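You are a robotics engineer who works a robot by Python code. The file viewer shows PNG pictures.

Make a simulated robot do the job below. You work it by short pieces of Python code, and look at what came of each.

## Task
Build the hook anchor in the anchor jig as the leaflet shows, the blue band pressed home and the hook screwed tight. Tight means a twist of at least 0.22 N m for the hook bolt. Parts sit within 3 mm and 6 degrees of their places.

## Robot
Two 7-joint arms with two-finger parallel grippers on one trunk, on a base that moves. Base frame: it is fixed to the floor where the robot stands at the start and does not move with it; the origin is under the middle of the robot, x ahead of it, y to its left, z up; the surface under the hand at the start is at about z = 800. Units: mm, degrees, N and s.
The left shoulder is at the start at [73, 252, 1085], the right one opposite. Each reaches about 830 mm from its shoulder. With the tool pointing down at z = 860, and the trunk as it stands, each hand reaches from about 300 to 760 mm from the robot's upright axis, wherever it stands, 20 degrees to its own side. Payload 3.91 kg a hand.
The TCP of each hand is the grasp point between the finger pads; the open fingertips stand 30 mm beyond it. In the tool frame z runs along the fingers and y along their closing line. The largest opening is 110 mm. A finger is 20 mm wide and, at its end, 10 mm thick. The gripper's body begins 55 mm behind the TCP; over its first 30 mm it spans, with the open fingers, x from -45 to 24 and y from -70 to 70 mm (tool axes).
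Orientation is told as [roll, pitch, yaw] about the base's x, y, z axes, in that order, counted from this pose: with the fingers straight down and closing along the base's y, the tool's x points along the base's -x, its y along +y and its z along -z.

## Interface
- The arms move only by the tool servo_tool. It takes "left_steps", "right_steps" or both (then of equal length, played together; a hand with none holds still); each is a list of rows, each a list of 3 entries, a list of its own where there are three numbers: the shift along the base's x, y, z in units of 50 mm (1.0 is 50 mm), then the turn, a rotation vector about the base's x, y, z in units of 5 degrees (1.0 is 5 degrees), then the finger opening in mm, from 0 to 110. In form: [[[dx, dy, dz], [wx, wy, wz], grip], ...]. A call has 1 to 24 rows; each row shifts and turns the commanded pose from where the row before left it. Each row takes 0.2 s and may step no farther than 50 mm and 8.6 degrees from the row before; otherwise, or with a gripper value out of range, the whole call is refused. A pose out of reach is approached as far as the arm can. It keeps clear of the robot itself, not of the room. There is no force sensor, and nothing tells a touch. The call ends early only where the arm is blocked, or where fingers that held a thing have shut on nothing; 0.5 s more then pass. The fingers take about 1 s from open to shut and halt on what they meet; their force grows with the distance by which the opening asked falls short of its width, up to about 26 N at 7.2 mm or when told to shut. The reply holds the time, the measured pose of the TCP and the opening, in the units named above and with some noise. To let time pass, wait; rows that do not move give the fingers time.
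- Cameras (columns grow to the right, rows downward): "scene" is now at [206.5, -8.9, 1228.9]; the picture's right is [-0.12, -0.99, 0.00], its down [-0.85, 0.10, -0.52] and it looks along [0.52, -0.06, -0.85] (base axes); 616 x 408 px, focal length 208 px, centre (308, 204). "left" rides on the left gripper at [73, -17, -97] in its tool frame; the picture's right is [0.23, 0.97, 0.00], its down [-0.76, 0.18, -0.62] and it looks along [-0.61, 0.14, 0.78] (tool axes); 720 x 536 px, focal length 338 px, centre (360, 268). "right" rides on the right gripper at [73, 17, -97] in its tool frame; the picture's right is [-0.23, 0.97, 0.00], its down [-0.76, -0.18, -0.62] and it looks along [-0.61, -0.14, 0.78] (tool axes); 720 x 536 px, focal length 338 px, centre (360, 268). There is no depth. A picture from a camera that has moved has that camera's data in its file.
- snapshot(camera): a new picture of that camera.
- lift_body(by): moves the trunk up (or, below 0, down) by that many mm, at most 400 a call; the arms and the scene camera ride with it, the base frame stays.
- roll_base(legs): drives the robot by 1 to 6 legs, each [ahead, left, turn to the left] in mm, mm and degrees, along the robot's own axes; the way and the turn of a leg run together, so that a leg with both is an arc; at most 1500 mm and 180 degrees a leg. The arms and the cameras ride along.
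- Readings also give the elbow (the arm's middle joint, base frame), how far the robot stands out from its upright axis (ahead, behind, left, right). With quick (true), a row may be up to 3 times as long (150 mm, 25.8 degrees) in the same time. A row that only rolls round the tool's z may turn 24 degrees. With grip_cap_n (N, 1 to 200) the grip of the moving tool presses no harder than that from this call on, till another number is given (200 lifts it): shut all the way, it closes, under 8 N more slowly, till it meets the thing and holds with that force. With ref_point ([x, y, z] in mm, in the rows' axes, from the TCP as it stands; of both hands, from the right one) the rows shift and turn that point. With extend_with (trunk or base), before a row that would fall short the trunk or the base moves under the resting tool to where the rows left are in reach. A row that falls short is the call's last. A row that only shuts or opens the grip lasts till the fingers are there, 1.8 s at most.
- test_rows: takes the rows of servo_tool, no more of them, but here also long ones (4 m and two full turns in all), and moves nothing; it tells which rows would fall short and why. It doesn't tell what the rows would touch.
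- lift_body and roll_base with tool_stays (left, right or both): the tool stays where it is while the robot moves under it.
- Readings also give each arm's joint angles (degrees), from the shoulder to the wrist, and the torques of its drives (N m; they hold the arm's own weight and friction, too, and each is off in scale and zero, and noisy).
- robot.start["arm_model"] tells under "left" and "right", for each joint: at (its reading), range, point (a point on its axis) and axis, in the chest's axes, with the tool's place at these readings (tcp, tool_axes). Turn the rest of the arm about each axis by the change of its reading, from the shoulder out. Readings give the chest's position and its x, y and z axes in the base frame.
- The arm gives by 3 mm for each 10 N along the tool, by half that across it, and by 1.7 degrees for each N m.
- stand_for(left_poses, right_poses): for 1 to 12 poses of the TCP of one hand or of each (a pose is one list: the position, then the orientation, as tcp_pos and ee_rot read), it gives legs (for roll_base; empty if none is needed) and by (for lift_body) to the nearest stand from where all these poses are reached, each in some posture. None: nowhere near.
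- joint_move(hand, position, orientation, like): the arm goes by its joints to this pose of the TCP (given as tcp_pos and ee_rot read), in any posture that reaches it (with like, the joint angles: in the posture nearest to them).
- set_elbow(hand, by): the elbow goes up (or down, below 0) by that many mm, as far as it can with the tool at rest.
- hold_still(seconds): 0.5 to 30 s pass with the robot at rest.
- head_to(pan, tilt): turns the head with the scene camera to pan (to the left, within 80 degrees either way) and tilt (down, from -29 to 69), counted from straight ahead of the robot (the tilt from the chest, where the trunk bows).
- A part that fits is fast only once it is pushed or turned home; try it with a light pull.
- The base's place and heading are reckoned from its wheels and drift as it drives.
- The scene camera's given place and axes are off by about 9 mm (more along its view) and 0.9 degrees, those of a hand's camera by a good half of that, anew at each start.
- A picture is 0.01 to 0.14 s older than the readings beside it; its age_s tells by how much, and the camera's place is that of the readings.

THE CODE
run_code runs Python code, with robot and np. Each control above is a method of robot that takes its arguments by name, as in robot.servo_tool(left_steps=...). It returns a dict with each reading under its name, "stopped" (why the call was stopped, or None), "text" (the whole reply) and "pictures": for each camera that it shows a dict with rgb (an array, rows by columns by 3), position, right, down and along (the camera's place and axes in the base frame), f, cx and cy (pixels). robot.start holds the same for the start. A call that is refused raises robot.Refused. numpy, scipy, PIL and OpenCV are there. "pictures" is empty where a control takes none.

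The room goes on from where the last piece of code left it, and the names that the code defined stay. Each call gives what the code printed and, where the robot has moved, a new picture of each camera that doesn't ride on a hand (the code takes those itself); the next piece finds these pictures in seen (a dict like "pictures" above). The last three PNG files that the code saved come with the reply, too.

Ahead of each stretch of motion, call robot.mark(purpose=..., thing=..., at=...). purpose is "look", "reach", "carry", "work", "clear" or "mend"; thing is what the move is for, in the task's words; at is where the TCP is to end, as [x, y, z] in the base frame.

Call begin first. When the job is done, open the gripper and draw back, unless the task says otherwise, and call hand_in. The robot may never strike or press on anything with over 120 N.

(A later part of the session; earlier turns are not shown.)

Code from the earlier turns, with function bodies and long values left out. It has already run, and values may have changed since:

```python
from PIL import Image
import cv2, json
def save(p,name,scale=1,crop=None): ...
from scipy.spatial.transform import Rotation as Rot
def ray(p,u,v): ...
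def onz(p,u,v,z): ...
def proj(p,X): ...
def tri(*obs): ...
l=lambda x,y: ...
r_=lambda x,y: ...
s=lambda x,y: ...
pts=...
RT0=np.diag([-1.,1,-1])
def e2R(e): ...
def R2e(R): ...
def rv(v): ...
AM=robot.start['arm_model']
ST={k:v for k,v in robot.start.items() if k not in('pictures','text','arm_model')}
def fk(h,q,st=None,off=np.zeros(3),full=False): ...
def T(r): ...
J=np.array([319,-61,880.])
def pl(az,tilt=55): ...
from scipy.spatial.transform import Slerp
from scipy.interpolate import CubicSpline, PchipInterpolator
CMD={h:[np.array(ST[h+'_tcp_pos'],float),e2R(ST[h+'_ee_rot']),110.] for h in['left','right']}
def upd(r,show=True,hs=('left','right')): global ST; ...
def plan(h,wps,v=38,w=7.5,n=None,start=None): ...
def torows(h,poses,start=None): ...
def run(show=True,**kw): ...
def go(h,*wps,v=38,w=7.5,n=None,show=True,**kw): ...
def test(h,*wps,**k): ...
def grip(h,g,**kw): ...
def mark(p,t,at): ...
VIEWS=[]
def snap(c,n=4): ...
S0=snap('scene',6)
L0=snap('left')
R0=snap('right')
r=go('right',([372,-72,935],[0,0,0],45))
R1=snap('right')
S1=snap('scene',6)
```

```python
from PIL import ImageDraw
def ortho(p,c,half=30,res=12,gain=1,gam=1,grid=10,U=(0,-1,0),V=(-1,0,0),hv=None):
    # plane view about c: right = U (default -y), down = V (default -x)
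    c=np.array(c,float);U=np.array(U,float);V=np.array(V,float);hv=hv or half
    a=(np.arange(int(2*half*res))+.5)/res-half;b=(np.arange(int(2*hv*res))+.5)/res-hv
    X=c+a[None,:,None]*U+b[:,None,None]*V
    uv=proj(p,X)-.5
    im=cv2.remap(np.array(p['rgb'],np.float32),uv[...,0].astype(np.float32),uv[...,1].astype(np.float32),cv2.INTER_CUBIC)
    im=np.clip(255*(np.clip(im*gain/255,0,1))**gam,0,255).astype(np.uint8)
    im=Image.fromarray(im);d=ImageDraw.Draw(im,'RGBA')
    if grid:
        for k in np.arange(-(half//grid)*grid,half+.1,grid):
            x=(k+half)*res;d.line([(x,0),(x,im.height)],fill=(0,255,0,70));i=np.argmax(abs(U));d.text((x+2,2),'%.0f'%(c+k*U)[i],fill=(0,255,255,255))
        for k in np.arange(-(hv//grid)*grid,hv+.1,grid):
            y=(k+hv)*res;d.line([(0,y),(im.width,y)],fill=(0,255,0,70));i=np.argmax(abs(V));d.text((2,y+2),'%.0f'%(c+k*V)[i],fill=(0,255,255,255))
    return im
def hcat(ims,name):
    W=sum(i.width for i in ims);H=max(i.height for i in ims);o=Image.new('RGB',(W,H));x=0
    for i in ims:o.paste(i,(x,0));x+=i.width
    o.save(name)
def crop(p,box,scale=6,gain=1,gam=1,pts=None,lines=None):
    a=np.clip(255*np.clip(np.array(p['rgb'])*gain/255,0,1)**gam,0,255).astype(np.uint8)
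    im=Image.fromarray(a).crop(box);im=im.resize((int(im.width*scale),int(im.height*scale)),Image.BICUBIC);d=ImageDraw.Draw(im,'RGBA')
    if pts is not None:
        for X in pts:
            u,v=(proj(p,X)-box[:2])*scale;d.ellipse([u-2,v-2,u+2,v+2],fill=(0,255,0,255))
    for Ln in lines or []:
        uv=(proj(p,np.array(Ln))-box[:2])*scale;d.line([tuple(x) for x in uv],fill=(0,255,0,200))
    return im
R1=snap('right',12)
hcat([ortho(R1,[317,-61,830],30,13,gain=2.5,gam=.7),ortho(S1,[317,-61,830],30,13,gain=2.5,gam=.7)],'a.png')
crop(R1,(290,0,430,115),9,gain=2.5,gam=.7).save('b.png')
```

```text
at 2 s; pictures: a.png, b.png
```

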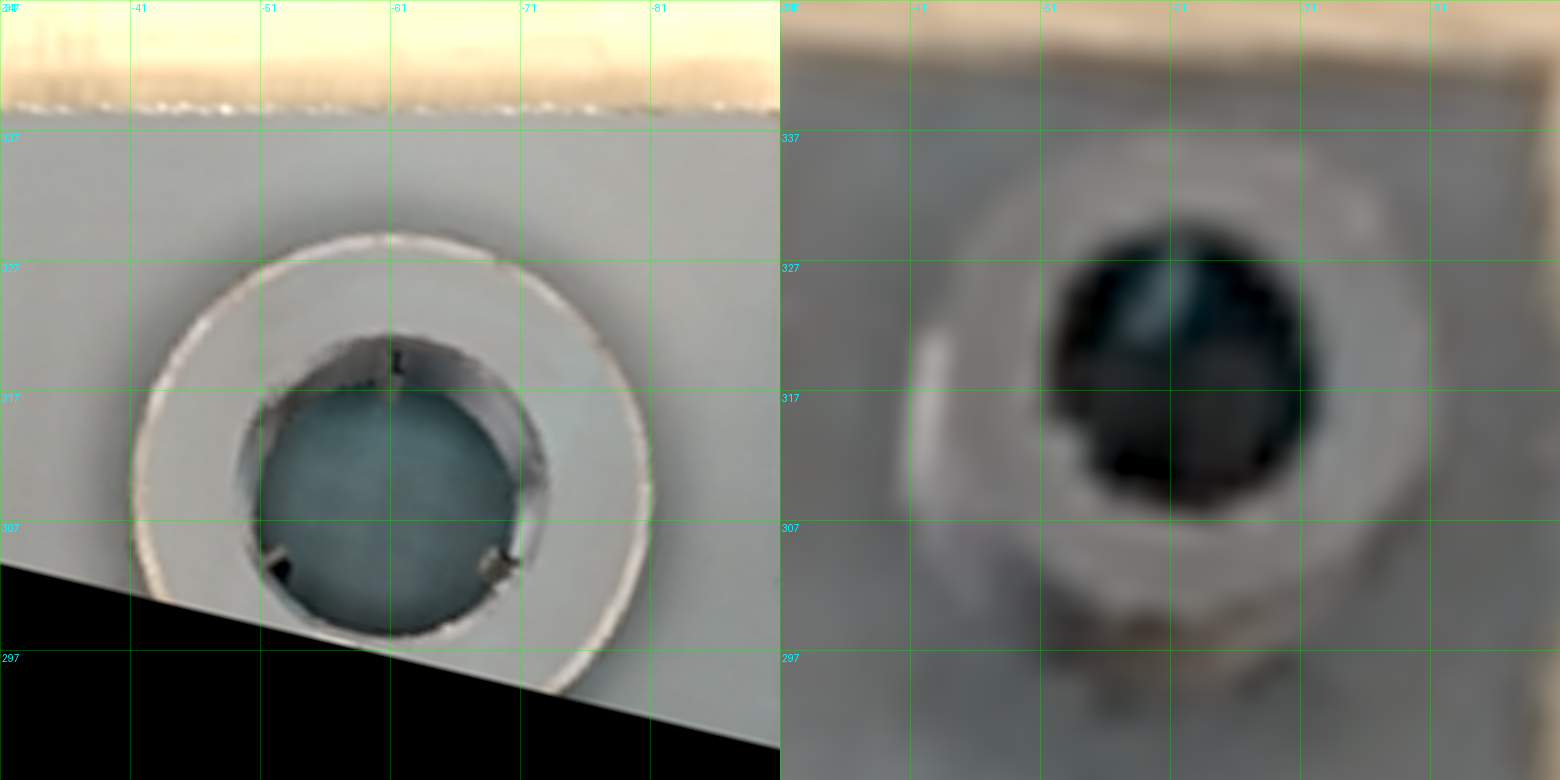

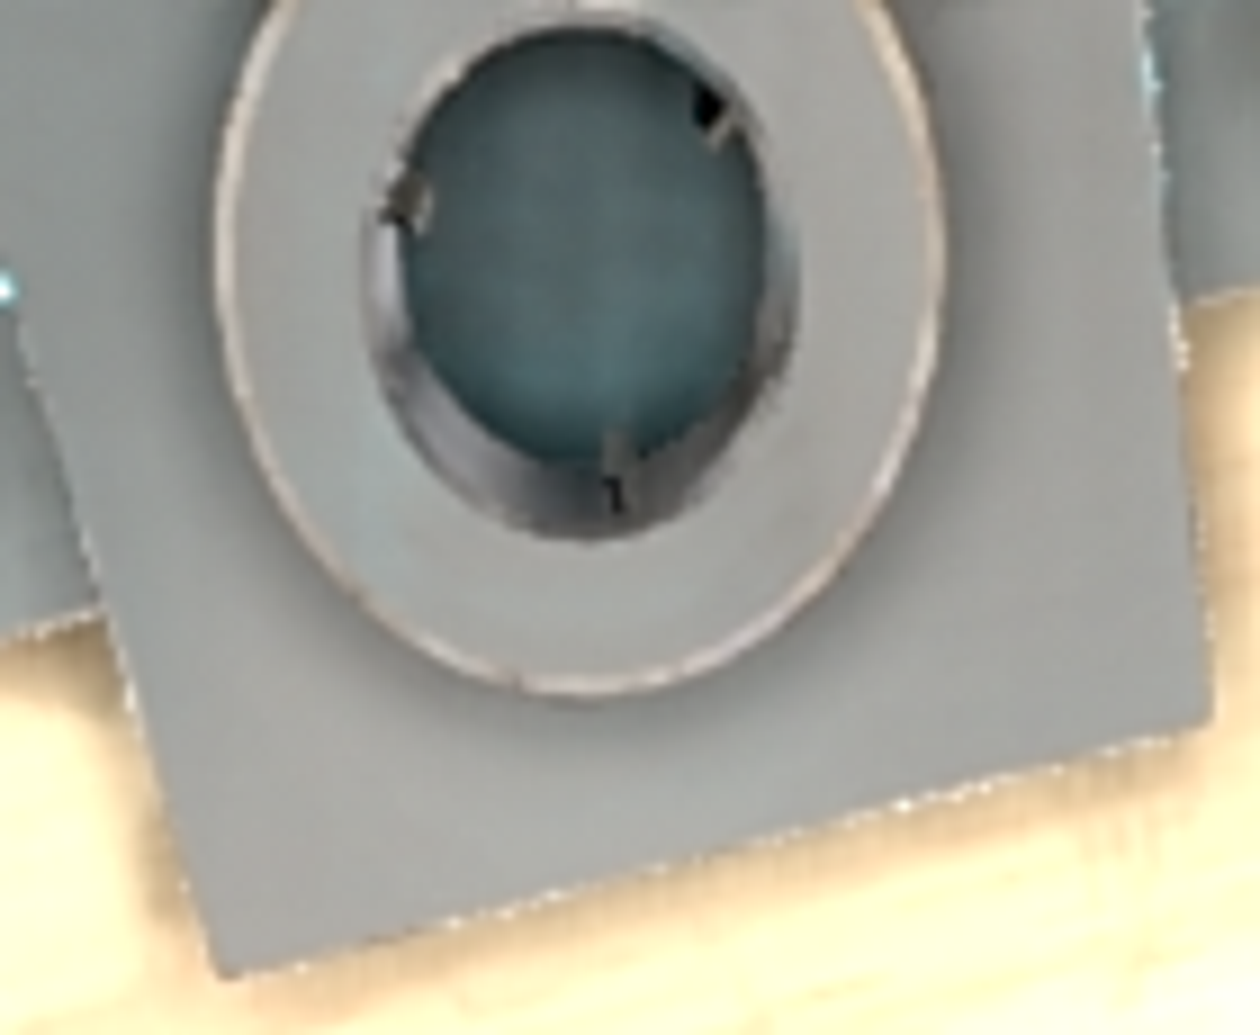

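```python
mark('reach','cone nut',[468,4,880])
go('right',([468,4,880],[0,0,0],36))
R2=snap('right',8);save(R2,'r.png',2)
hcat([ortho(R2,[470,4,797],25,10,gain=1.3),ortho(L0,[470,4,797],25,10,gain=1.3),ortho(R0,[470,4,797],25,10,gain=1.3)],'a.png')
S2=snap('scene',6);save(S2,'s.png',8,(250,30,440,180))
```

```text
t 3.5 stopped None chest [57.0, 0.1, 1095.6]
right [465.9, 3.4, 878.4] [0.0, 0.2, 0.1] w 35.7 | cmd [468.   4. 880.] [0. 0. 0.] 
   q [121.2, 13.1, -93.1, 96.9, -89.8, 87.0, -96.3] tq [18.36, 0.57, 9.01, 0.09, -0.06, -0.01, -0.01]
at 3 s; pictures: scene, r.png, a.png, s.png
```

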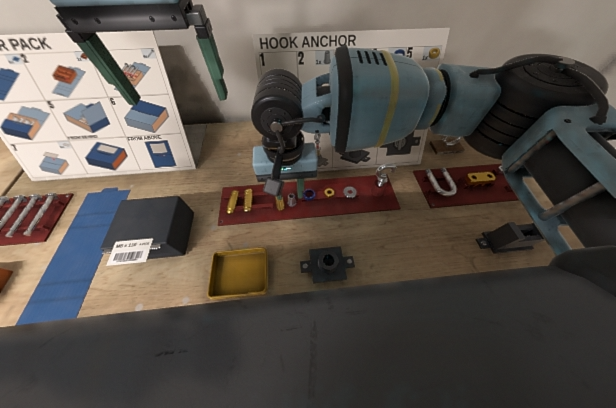

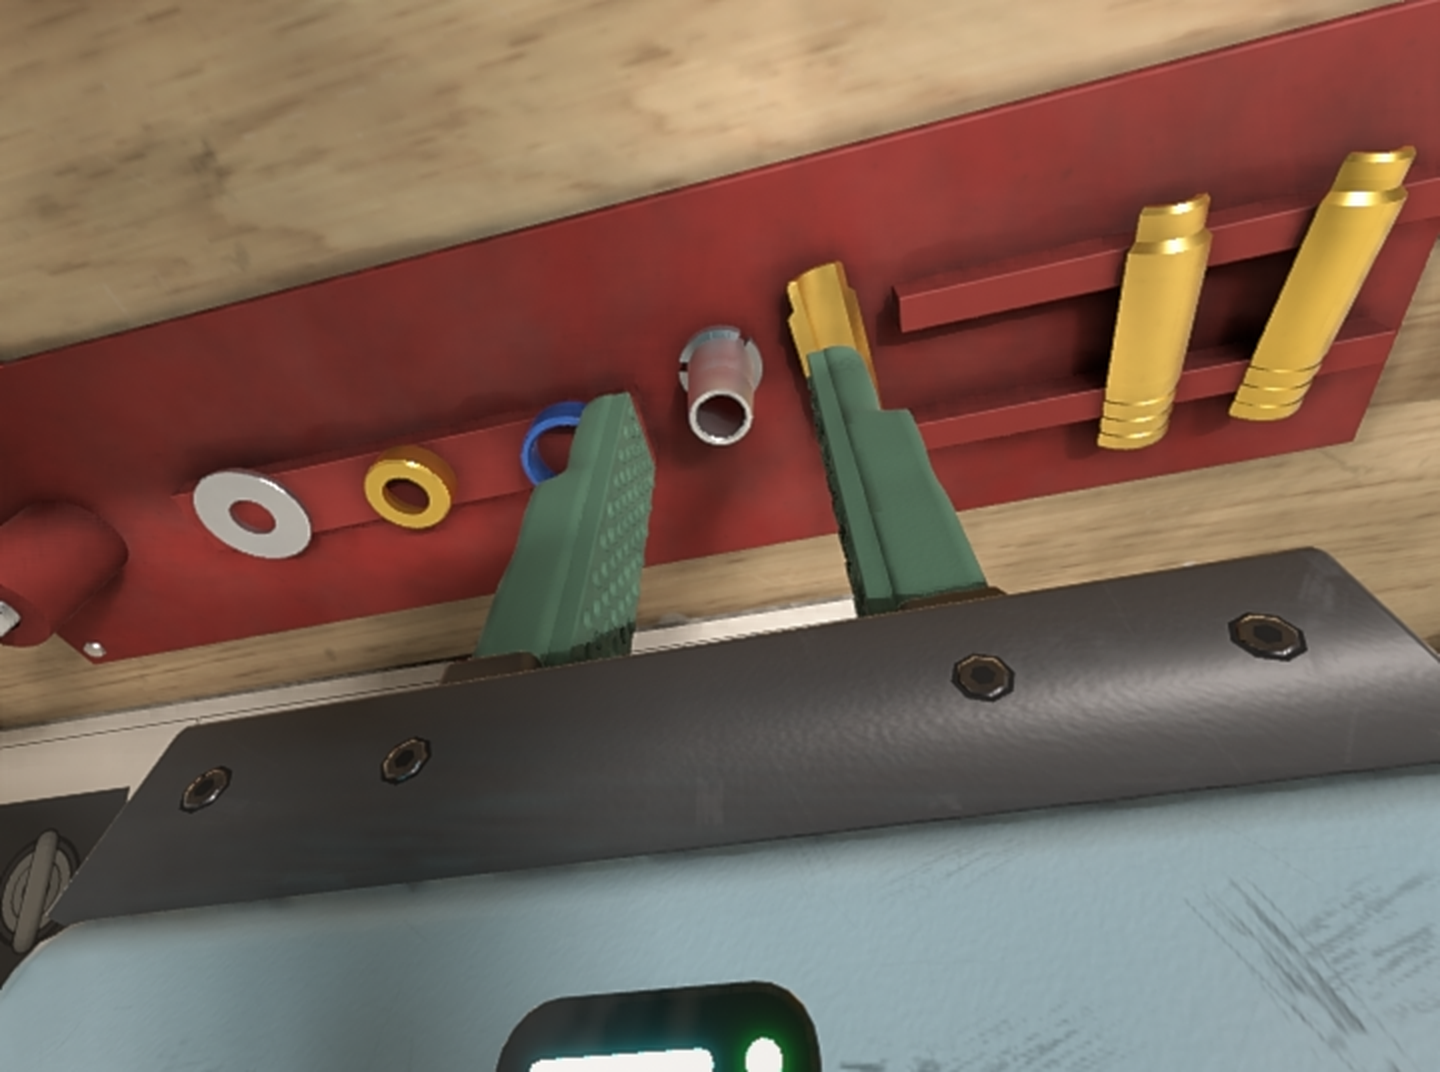

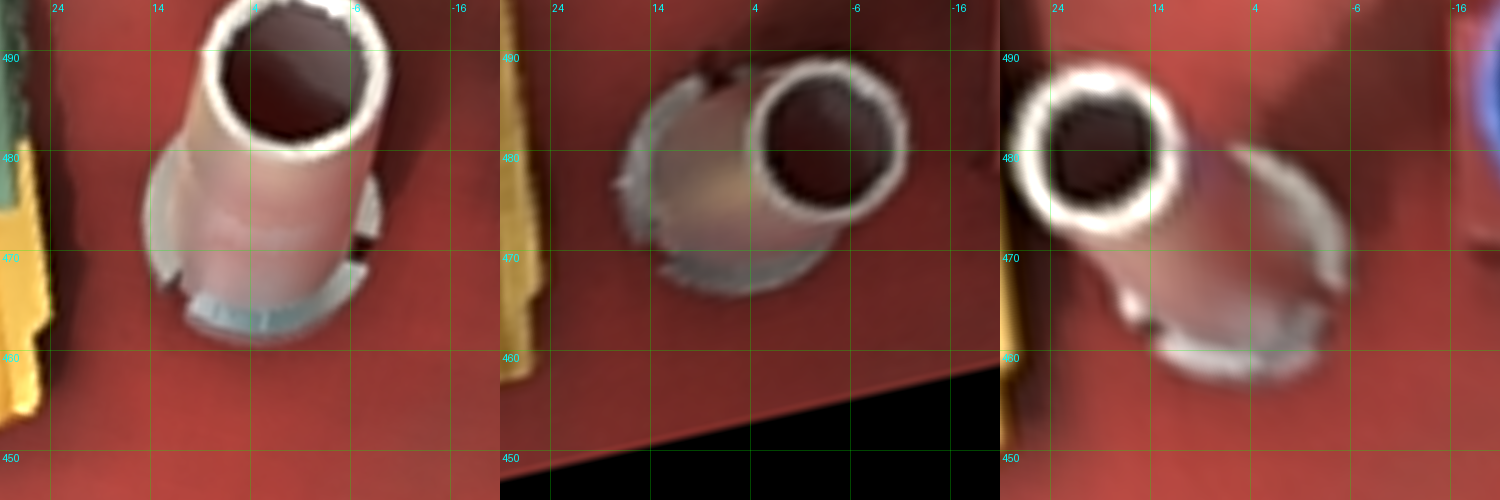

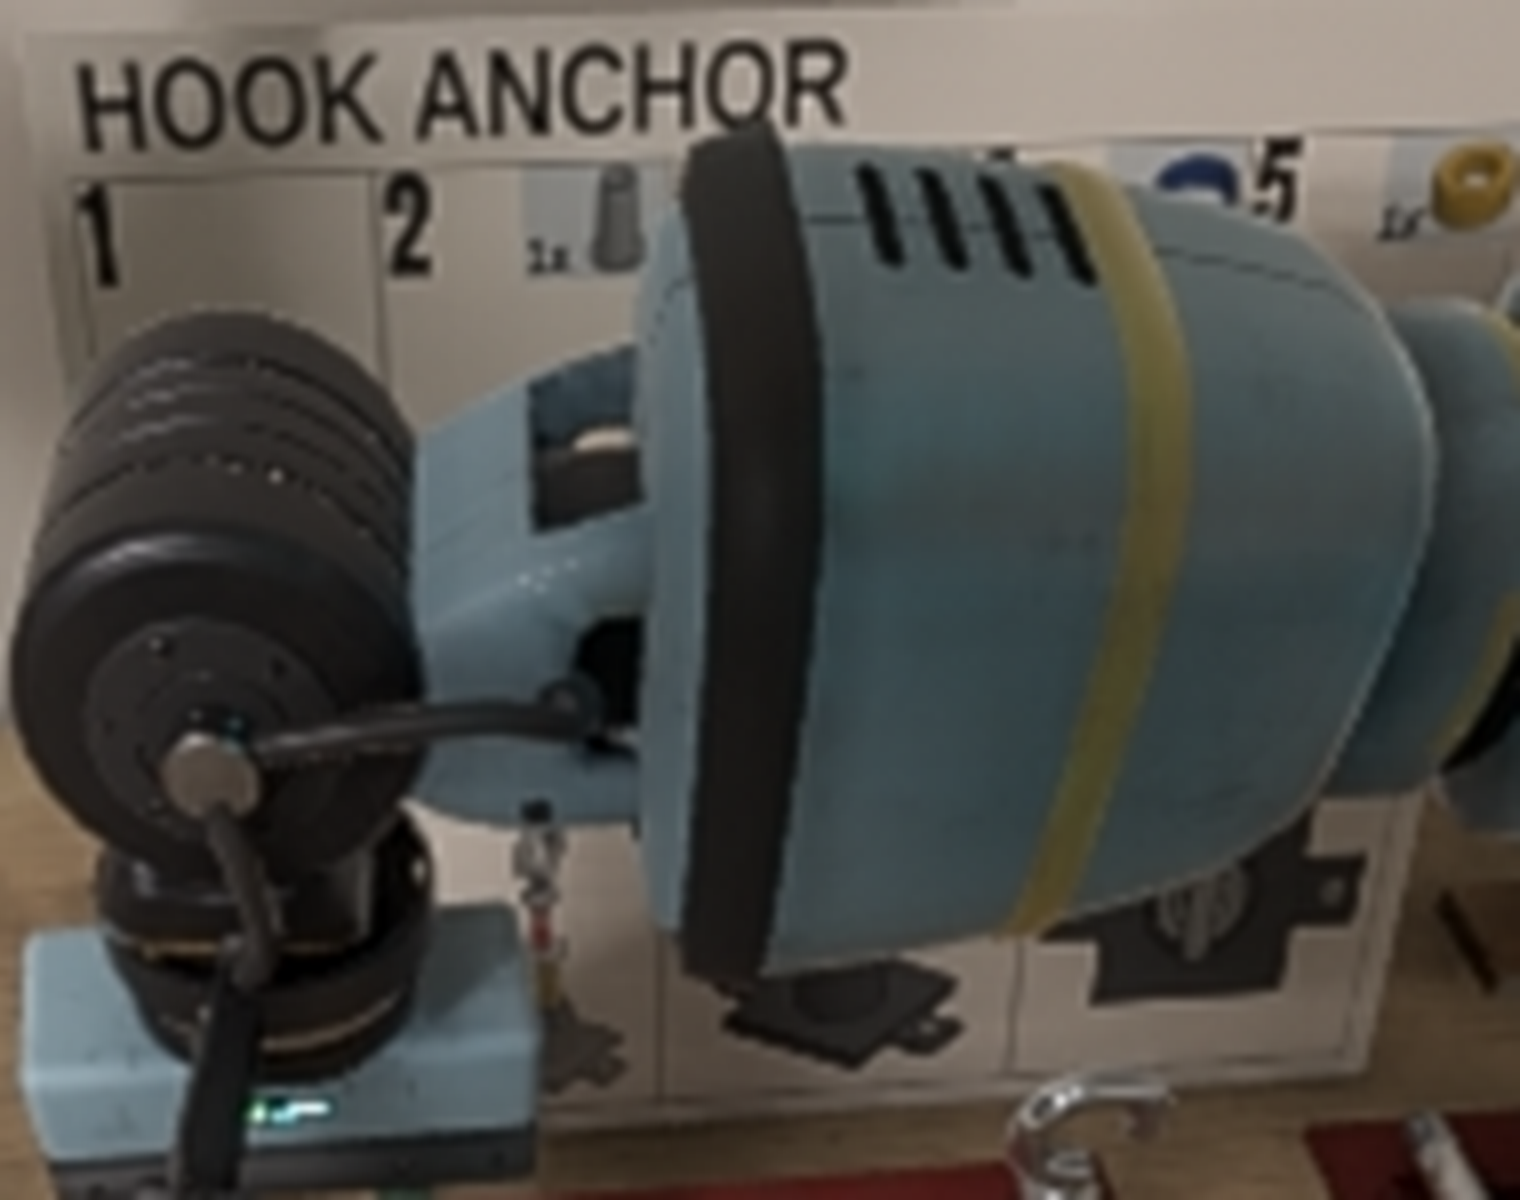

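```python
def camR(p): return np.array([p['right'],p['down'],p['along']]).T
def toolpose(p,h=None):
    h=h or p['cam'];return np.array(p['st'][h+'_tcp_pos'],float),e2R(p['st'][h+'_ee_rot'])
for p in[R0,R1,R2,L0]:
    t,R=toolpose(p);print(R.T@(p['position']-t),np.round(R.T@camR(p),4).T.tolist())
def fingerlines(p,h=None,w=None):
    h=h or p['cam'];t,R=p.get('tool',None) if (h==p['cam'] and 'tool' in p) else toolpose(p,h);w=w or p['st'][h+'_gripper_width'];out=[]
    for sg in(-1,1):
        y=sg*w/2
        out.append(np.array([[10,y,-40],[10,y,30],[-10,y,30],[-10,y,-40]])@R.T+t)
        out.append(np.array([[10,y,30],[10,y+sg*10,30]])@R.T+t)
    return out
crop(R2,(220,150,520,350),5,gain=1.5,lines=fingerlines(R2)).save('a.png')
hcat([crop(R0,(130,190,280,370),5,gain=2,lines=fingerlines(R0)),crop(R0,(480,130,630,310),5,gain=2,lines=fingerlines(R0))],'b.png')
hcat([crop(L0,(110,140,260,320),5,gain=2,lines=fingerlines(L0)),crop(L0,(470,210,620,390),5,gain=3,lines=fingerlines(L0))],'c.png')
```

```text
[ 74.4   16.57 -95.97] [[-0.2293, 0.9733, -0.0022], [-0.7612, -0.1807, -0.6227], [-0.6065, -0.1411, 0.7823]]
[ 74.42  17.01 -97.23] [[-0.2297, 0.9732, 0.0018], [-0.7619, -0.1787, -0.6225], [-0.6056, -0.1445, 0.7826]]
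[ 72.41  17.73 -97.75] [[-0.2275, 0.9738, -0.0012], [-0.7627, -0.1789, -0.6215], [-0.6054, -0.1406, 0.7834]]
[ 71.7  -15.77 -95.97] [[0.2249, 0.9744, -0.0011], [-0.7622, 0.1752, -0.6231], [-0.607, 0.1411, 0.7821]]
at 3 s; pictures: a.png, b.png, c.png
```

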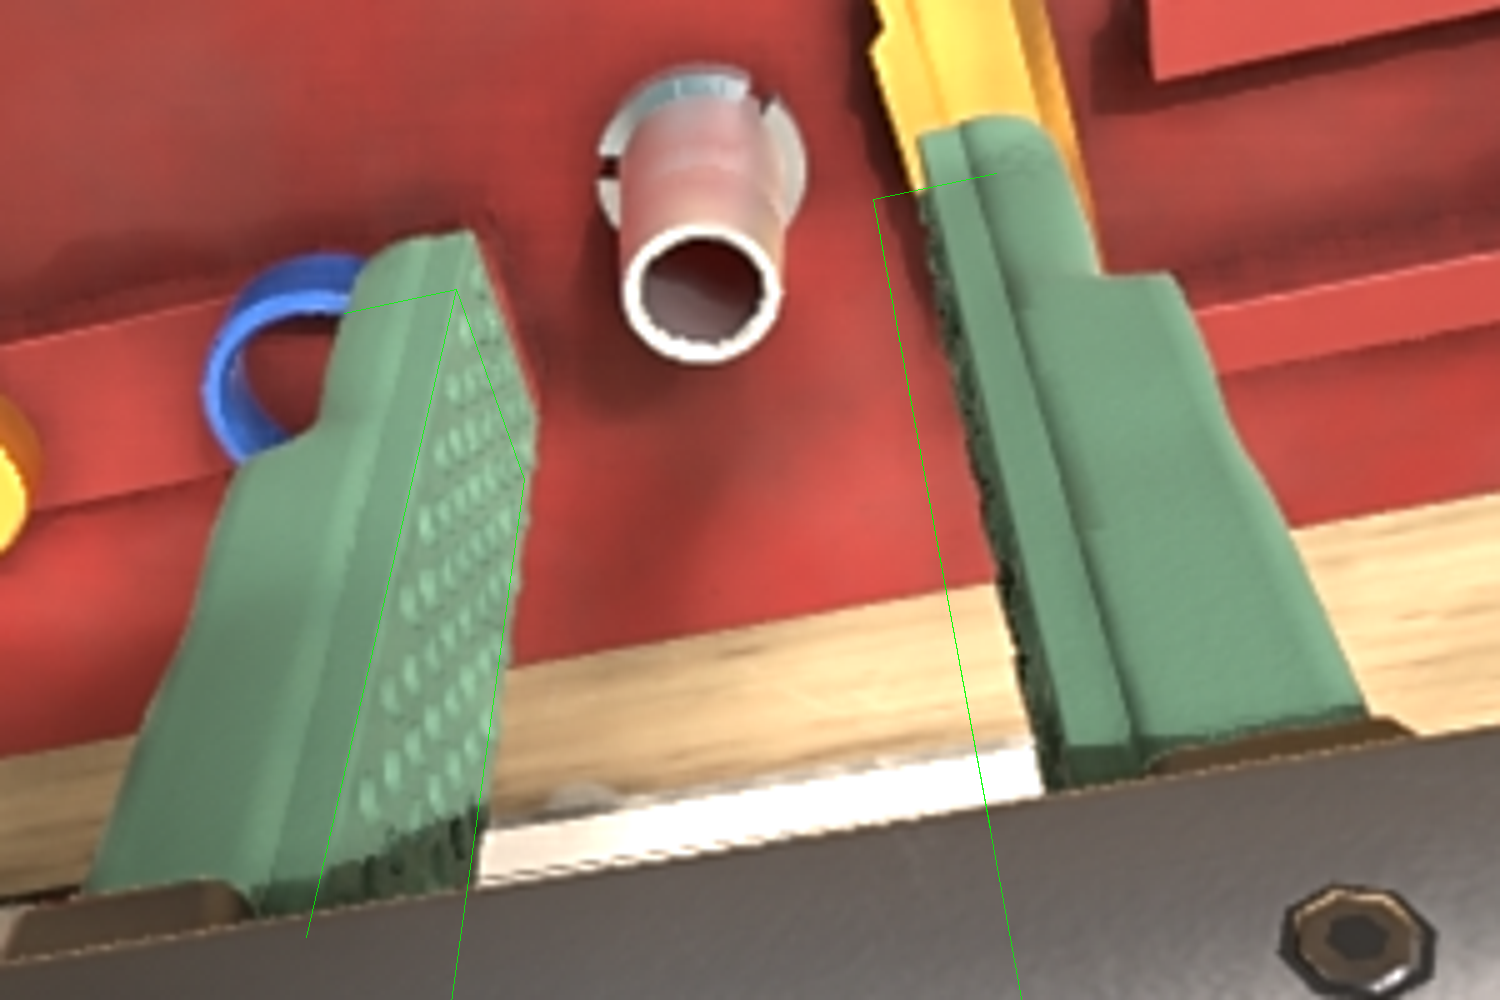

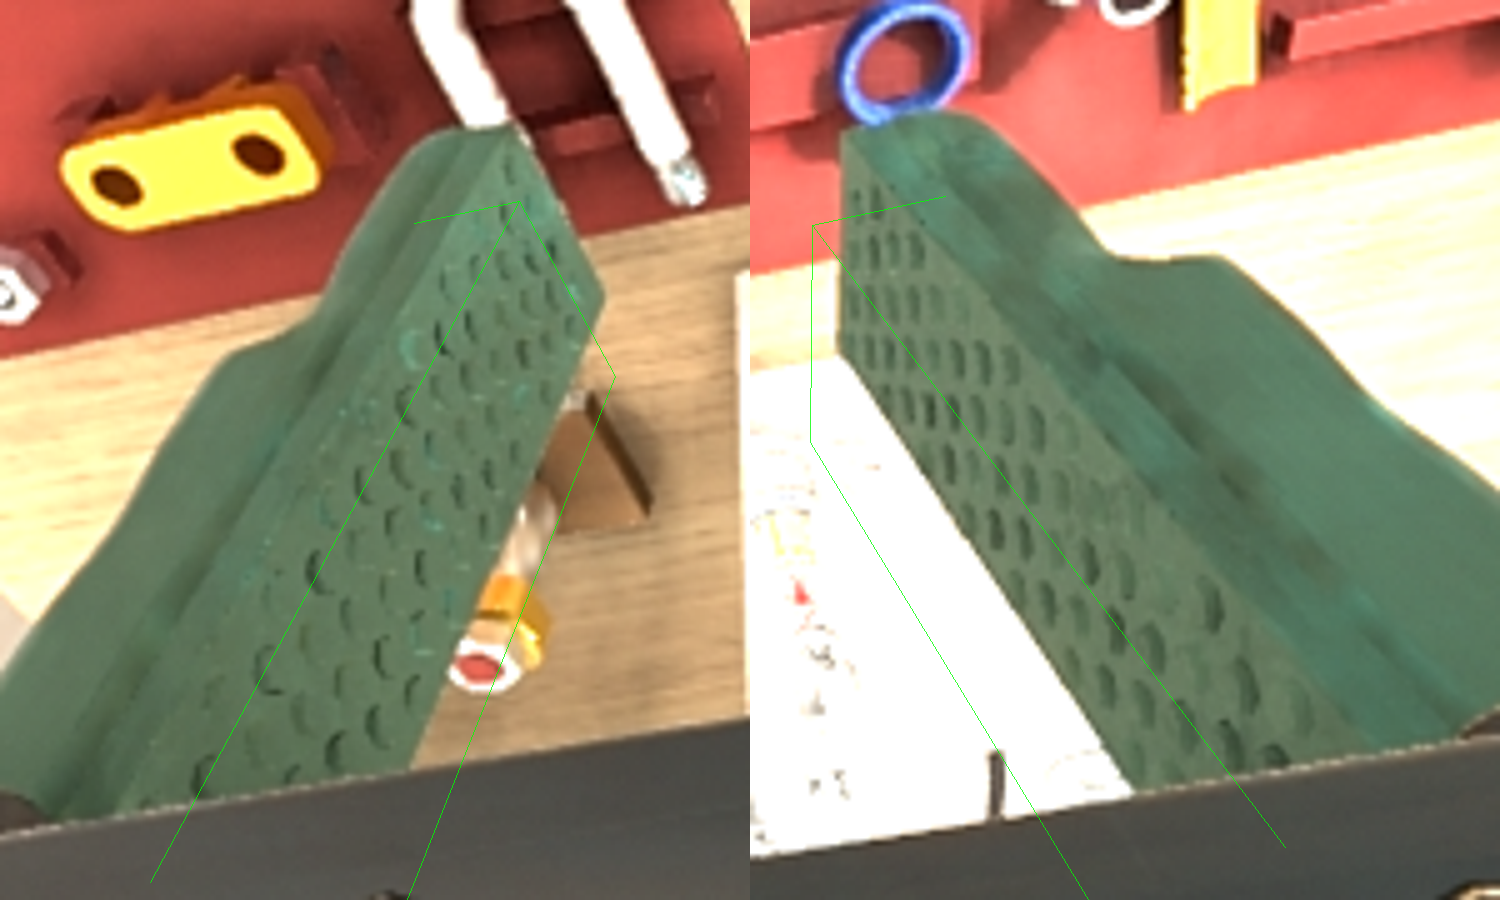

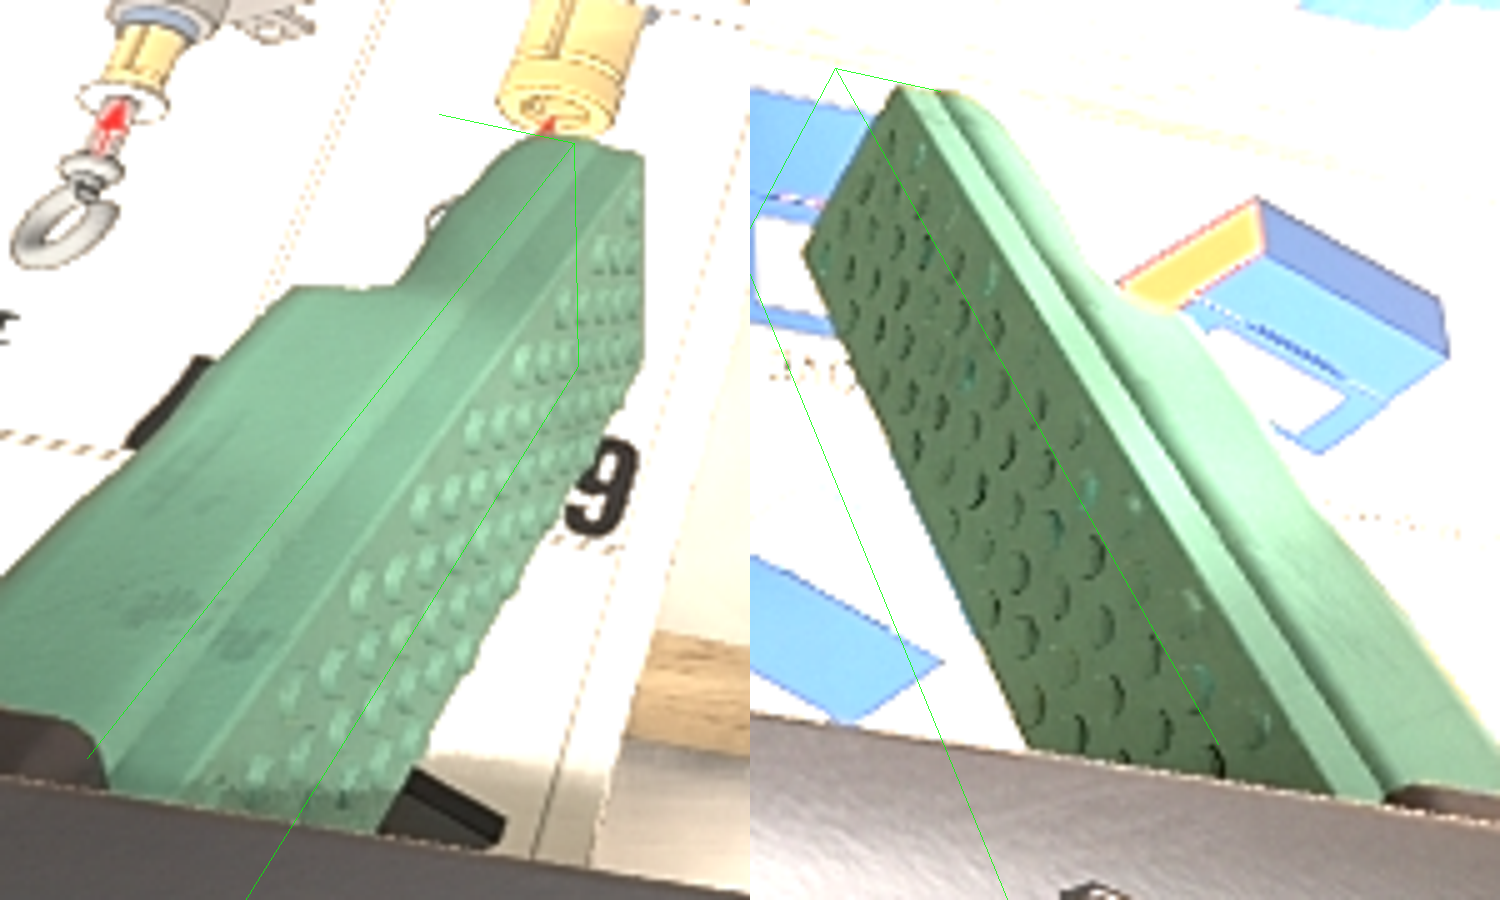

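```python
for p in[R0,R1,R2]:
    X,RR=fk('right',p['st']['right_joint angles'],p['st'])
    print('cam',p['position'],'cam-cmd',p['position']-p['cmd'][0],'cam-read',p['position']-p['st']['right_tcp_pos'],'cam-fk',p['position']-X, R2e(RR),p['st']['right_ee_rot'],np.degrees(Rot.from_matrix(camR(p)@camR(R0).T).as_rotvec()))
print(robot.start['pictures']['right']['position'])
ims=[ortho(p,[440,0,795],240,3,grid=40,hv=110) for p in (R0,R1,R2,L0,S0)]
o=Image.new('RGB',(1440,660*3))
for i in range(3):o.paste(ims[i],(0,660*i))
o.save('a.png')
o=Image.new('RGB',(1440,660*2))
for i in range(2):o.paste(ims[3+i],(0,660*i))
o.save('b.png')
```

```text
cam [ 310.  -182.  1213.8] cam-cmd [-74.2  16.7  96.1] cam-read [-74.2  16.7  96.1] cam-fk [-73.81  16.57  96.42] [ 0.06  0.02 -0.22] [0.0, 0.1, -0.1] [ 0. -0.  0.]
cam [ 296.5  -55.9 1033.2] cam-cmd [-75.5  16.1  98.2] cam-read [-74.9  16.8  96.9] cam-fk [-75.09  16.28  95.99] [ 0.17 -0.25 -0.25] [0.2, -0.3, -0.1] [-0.02 -0.33 -0.03]
cam [393.8  21.  976.4] cam-cmd [-74.2  17.   96.4] cam-read [-72.1  17.6  98. ] cam-fk [-73.59  17.49  96.85] [-0.02  0.22  0.08] [0.0, 0.2, 0.1] [-0.03  0.2   0.3 ]
[ 310.  -182.  1213.8]
at 3 s; pictures: a.png, b.png
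```

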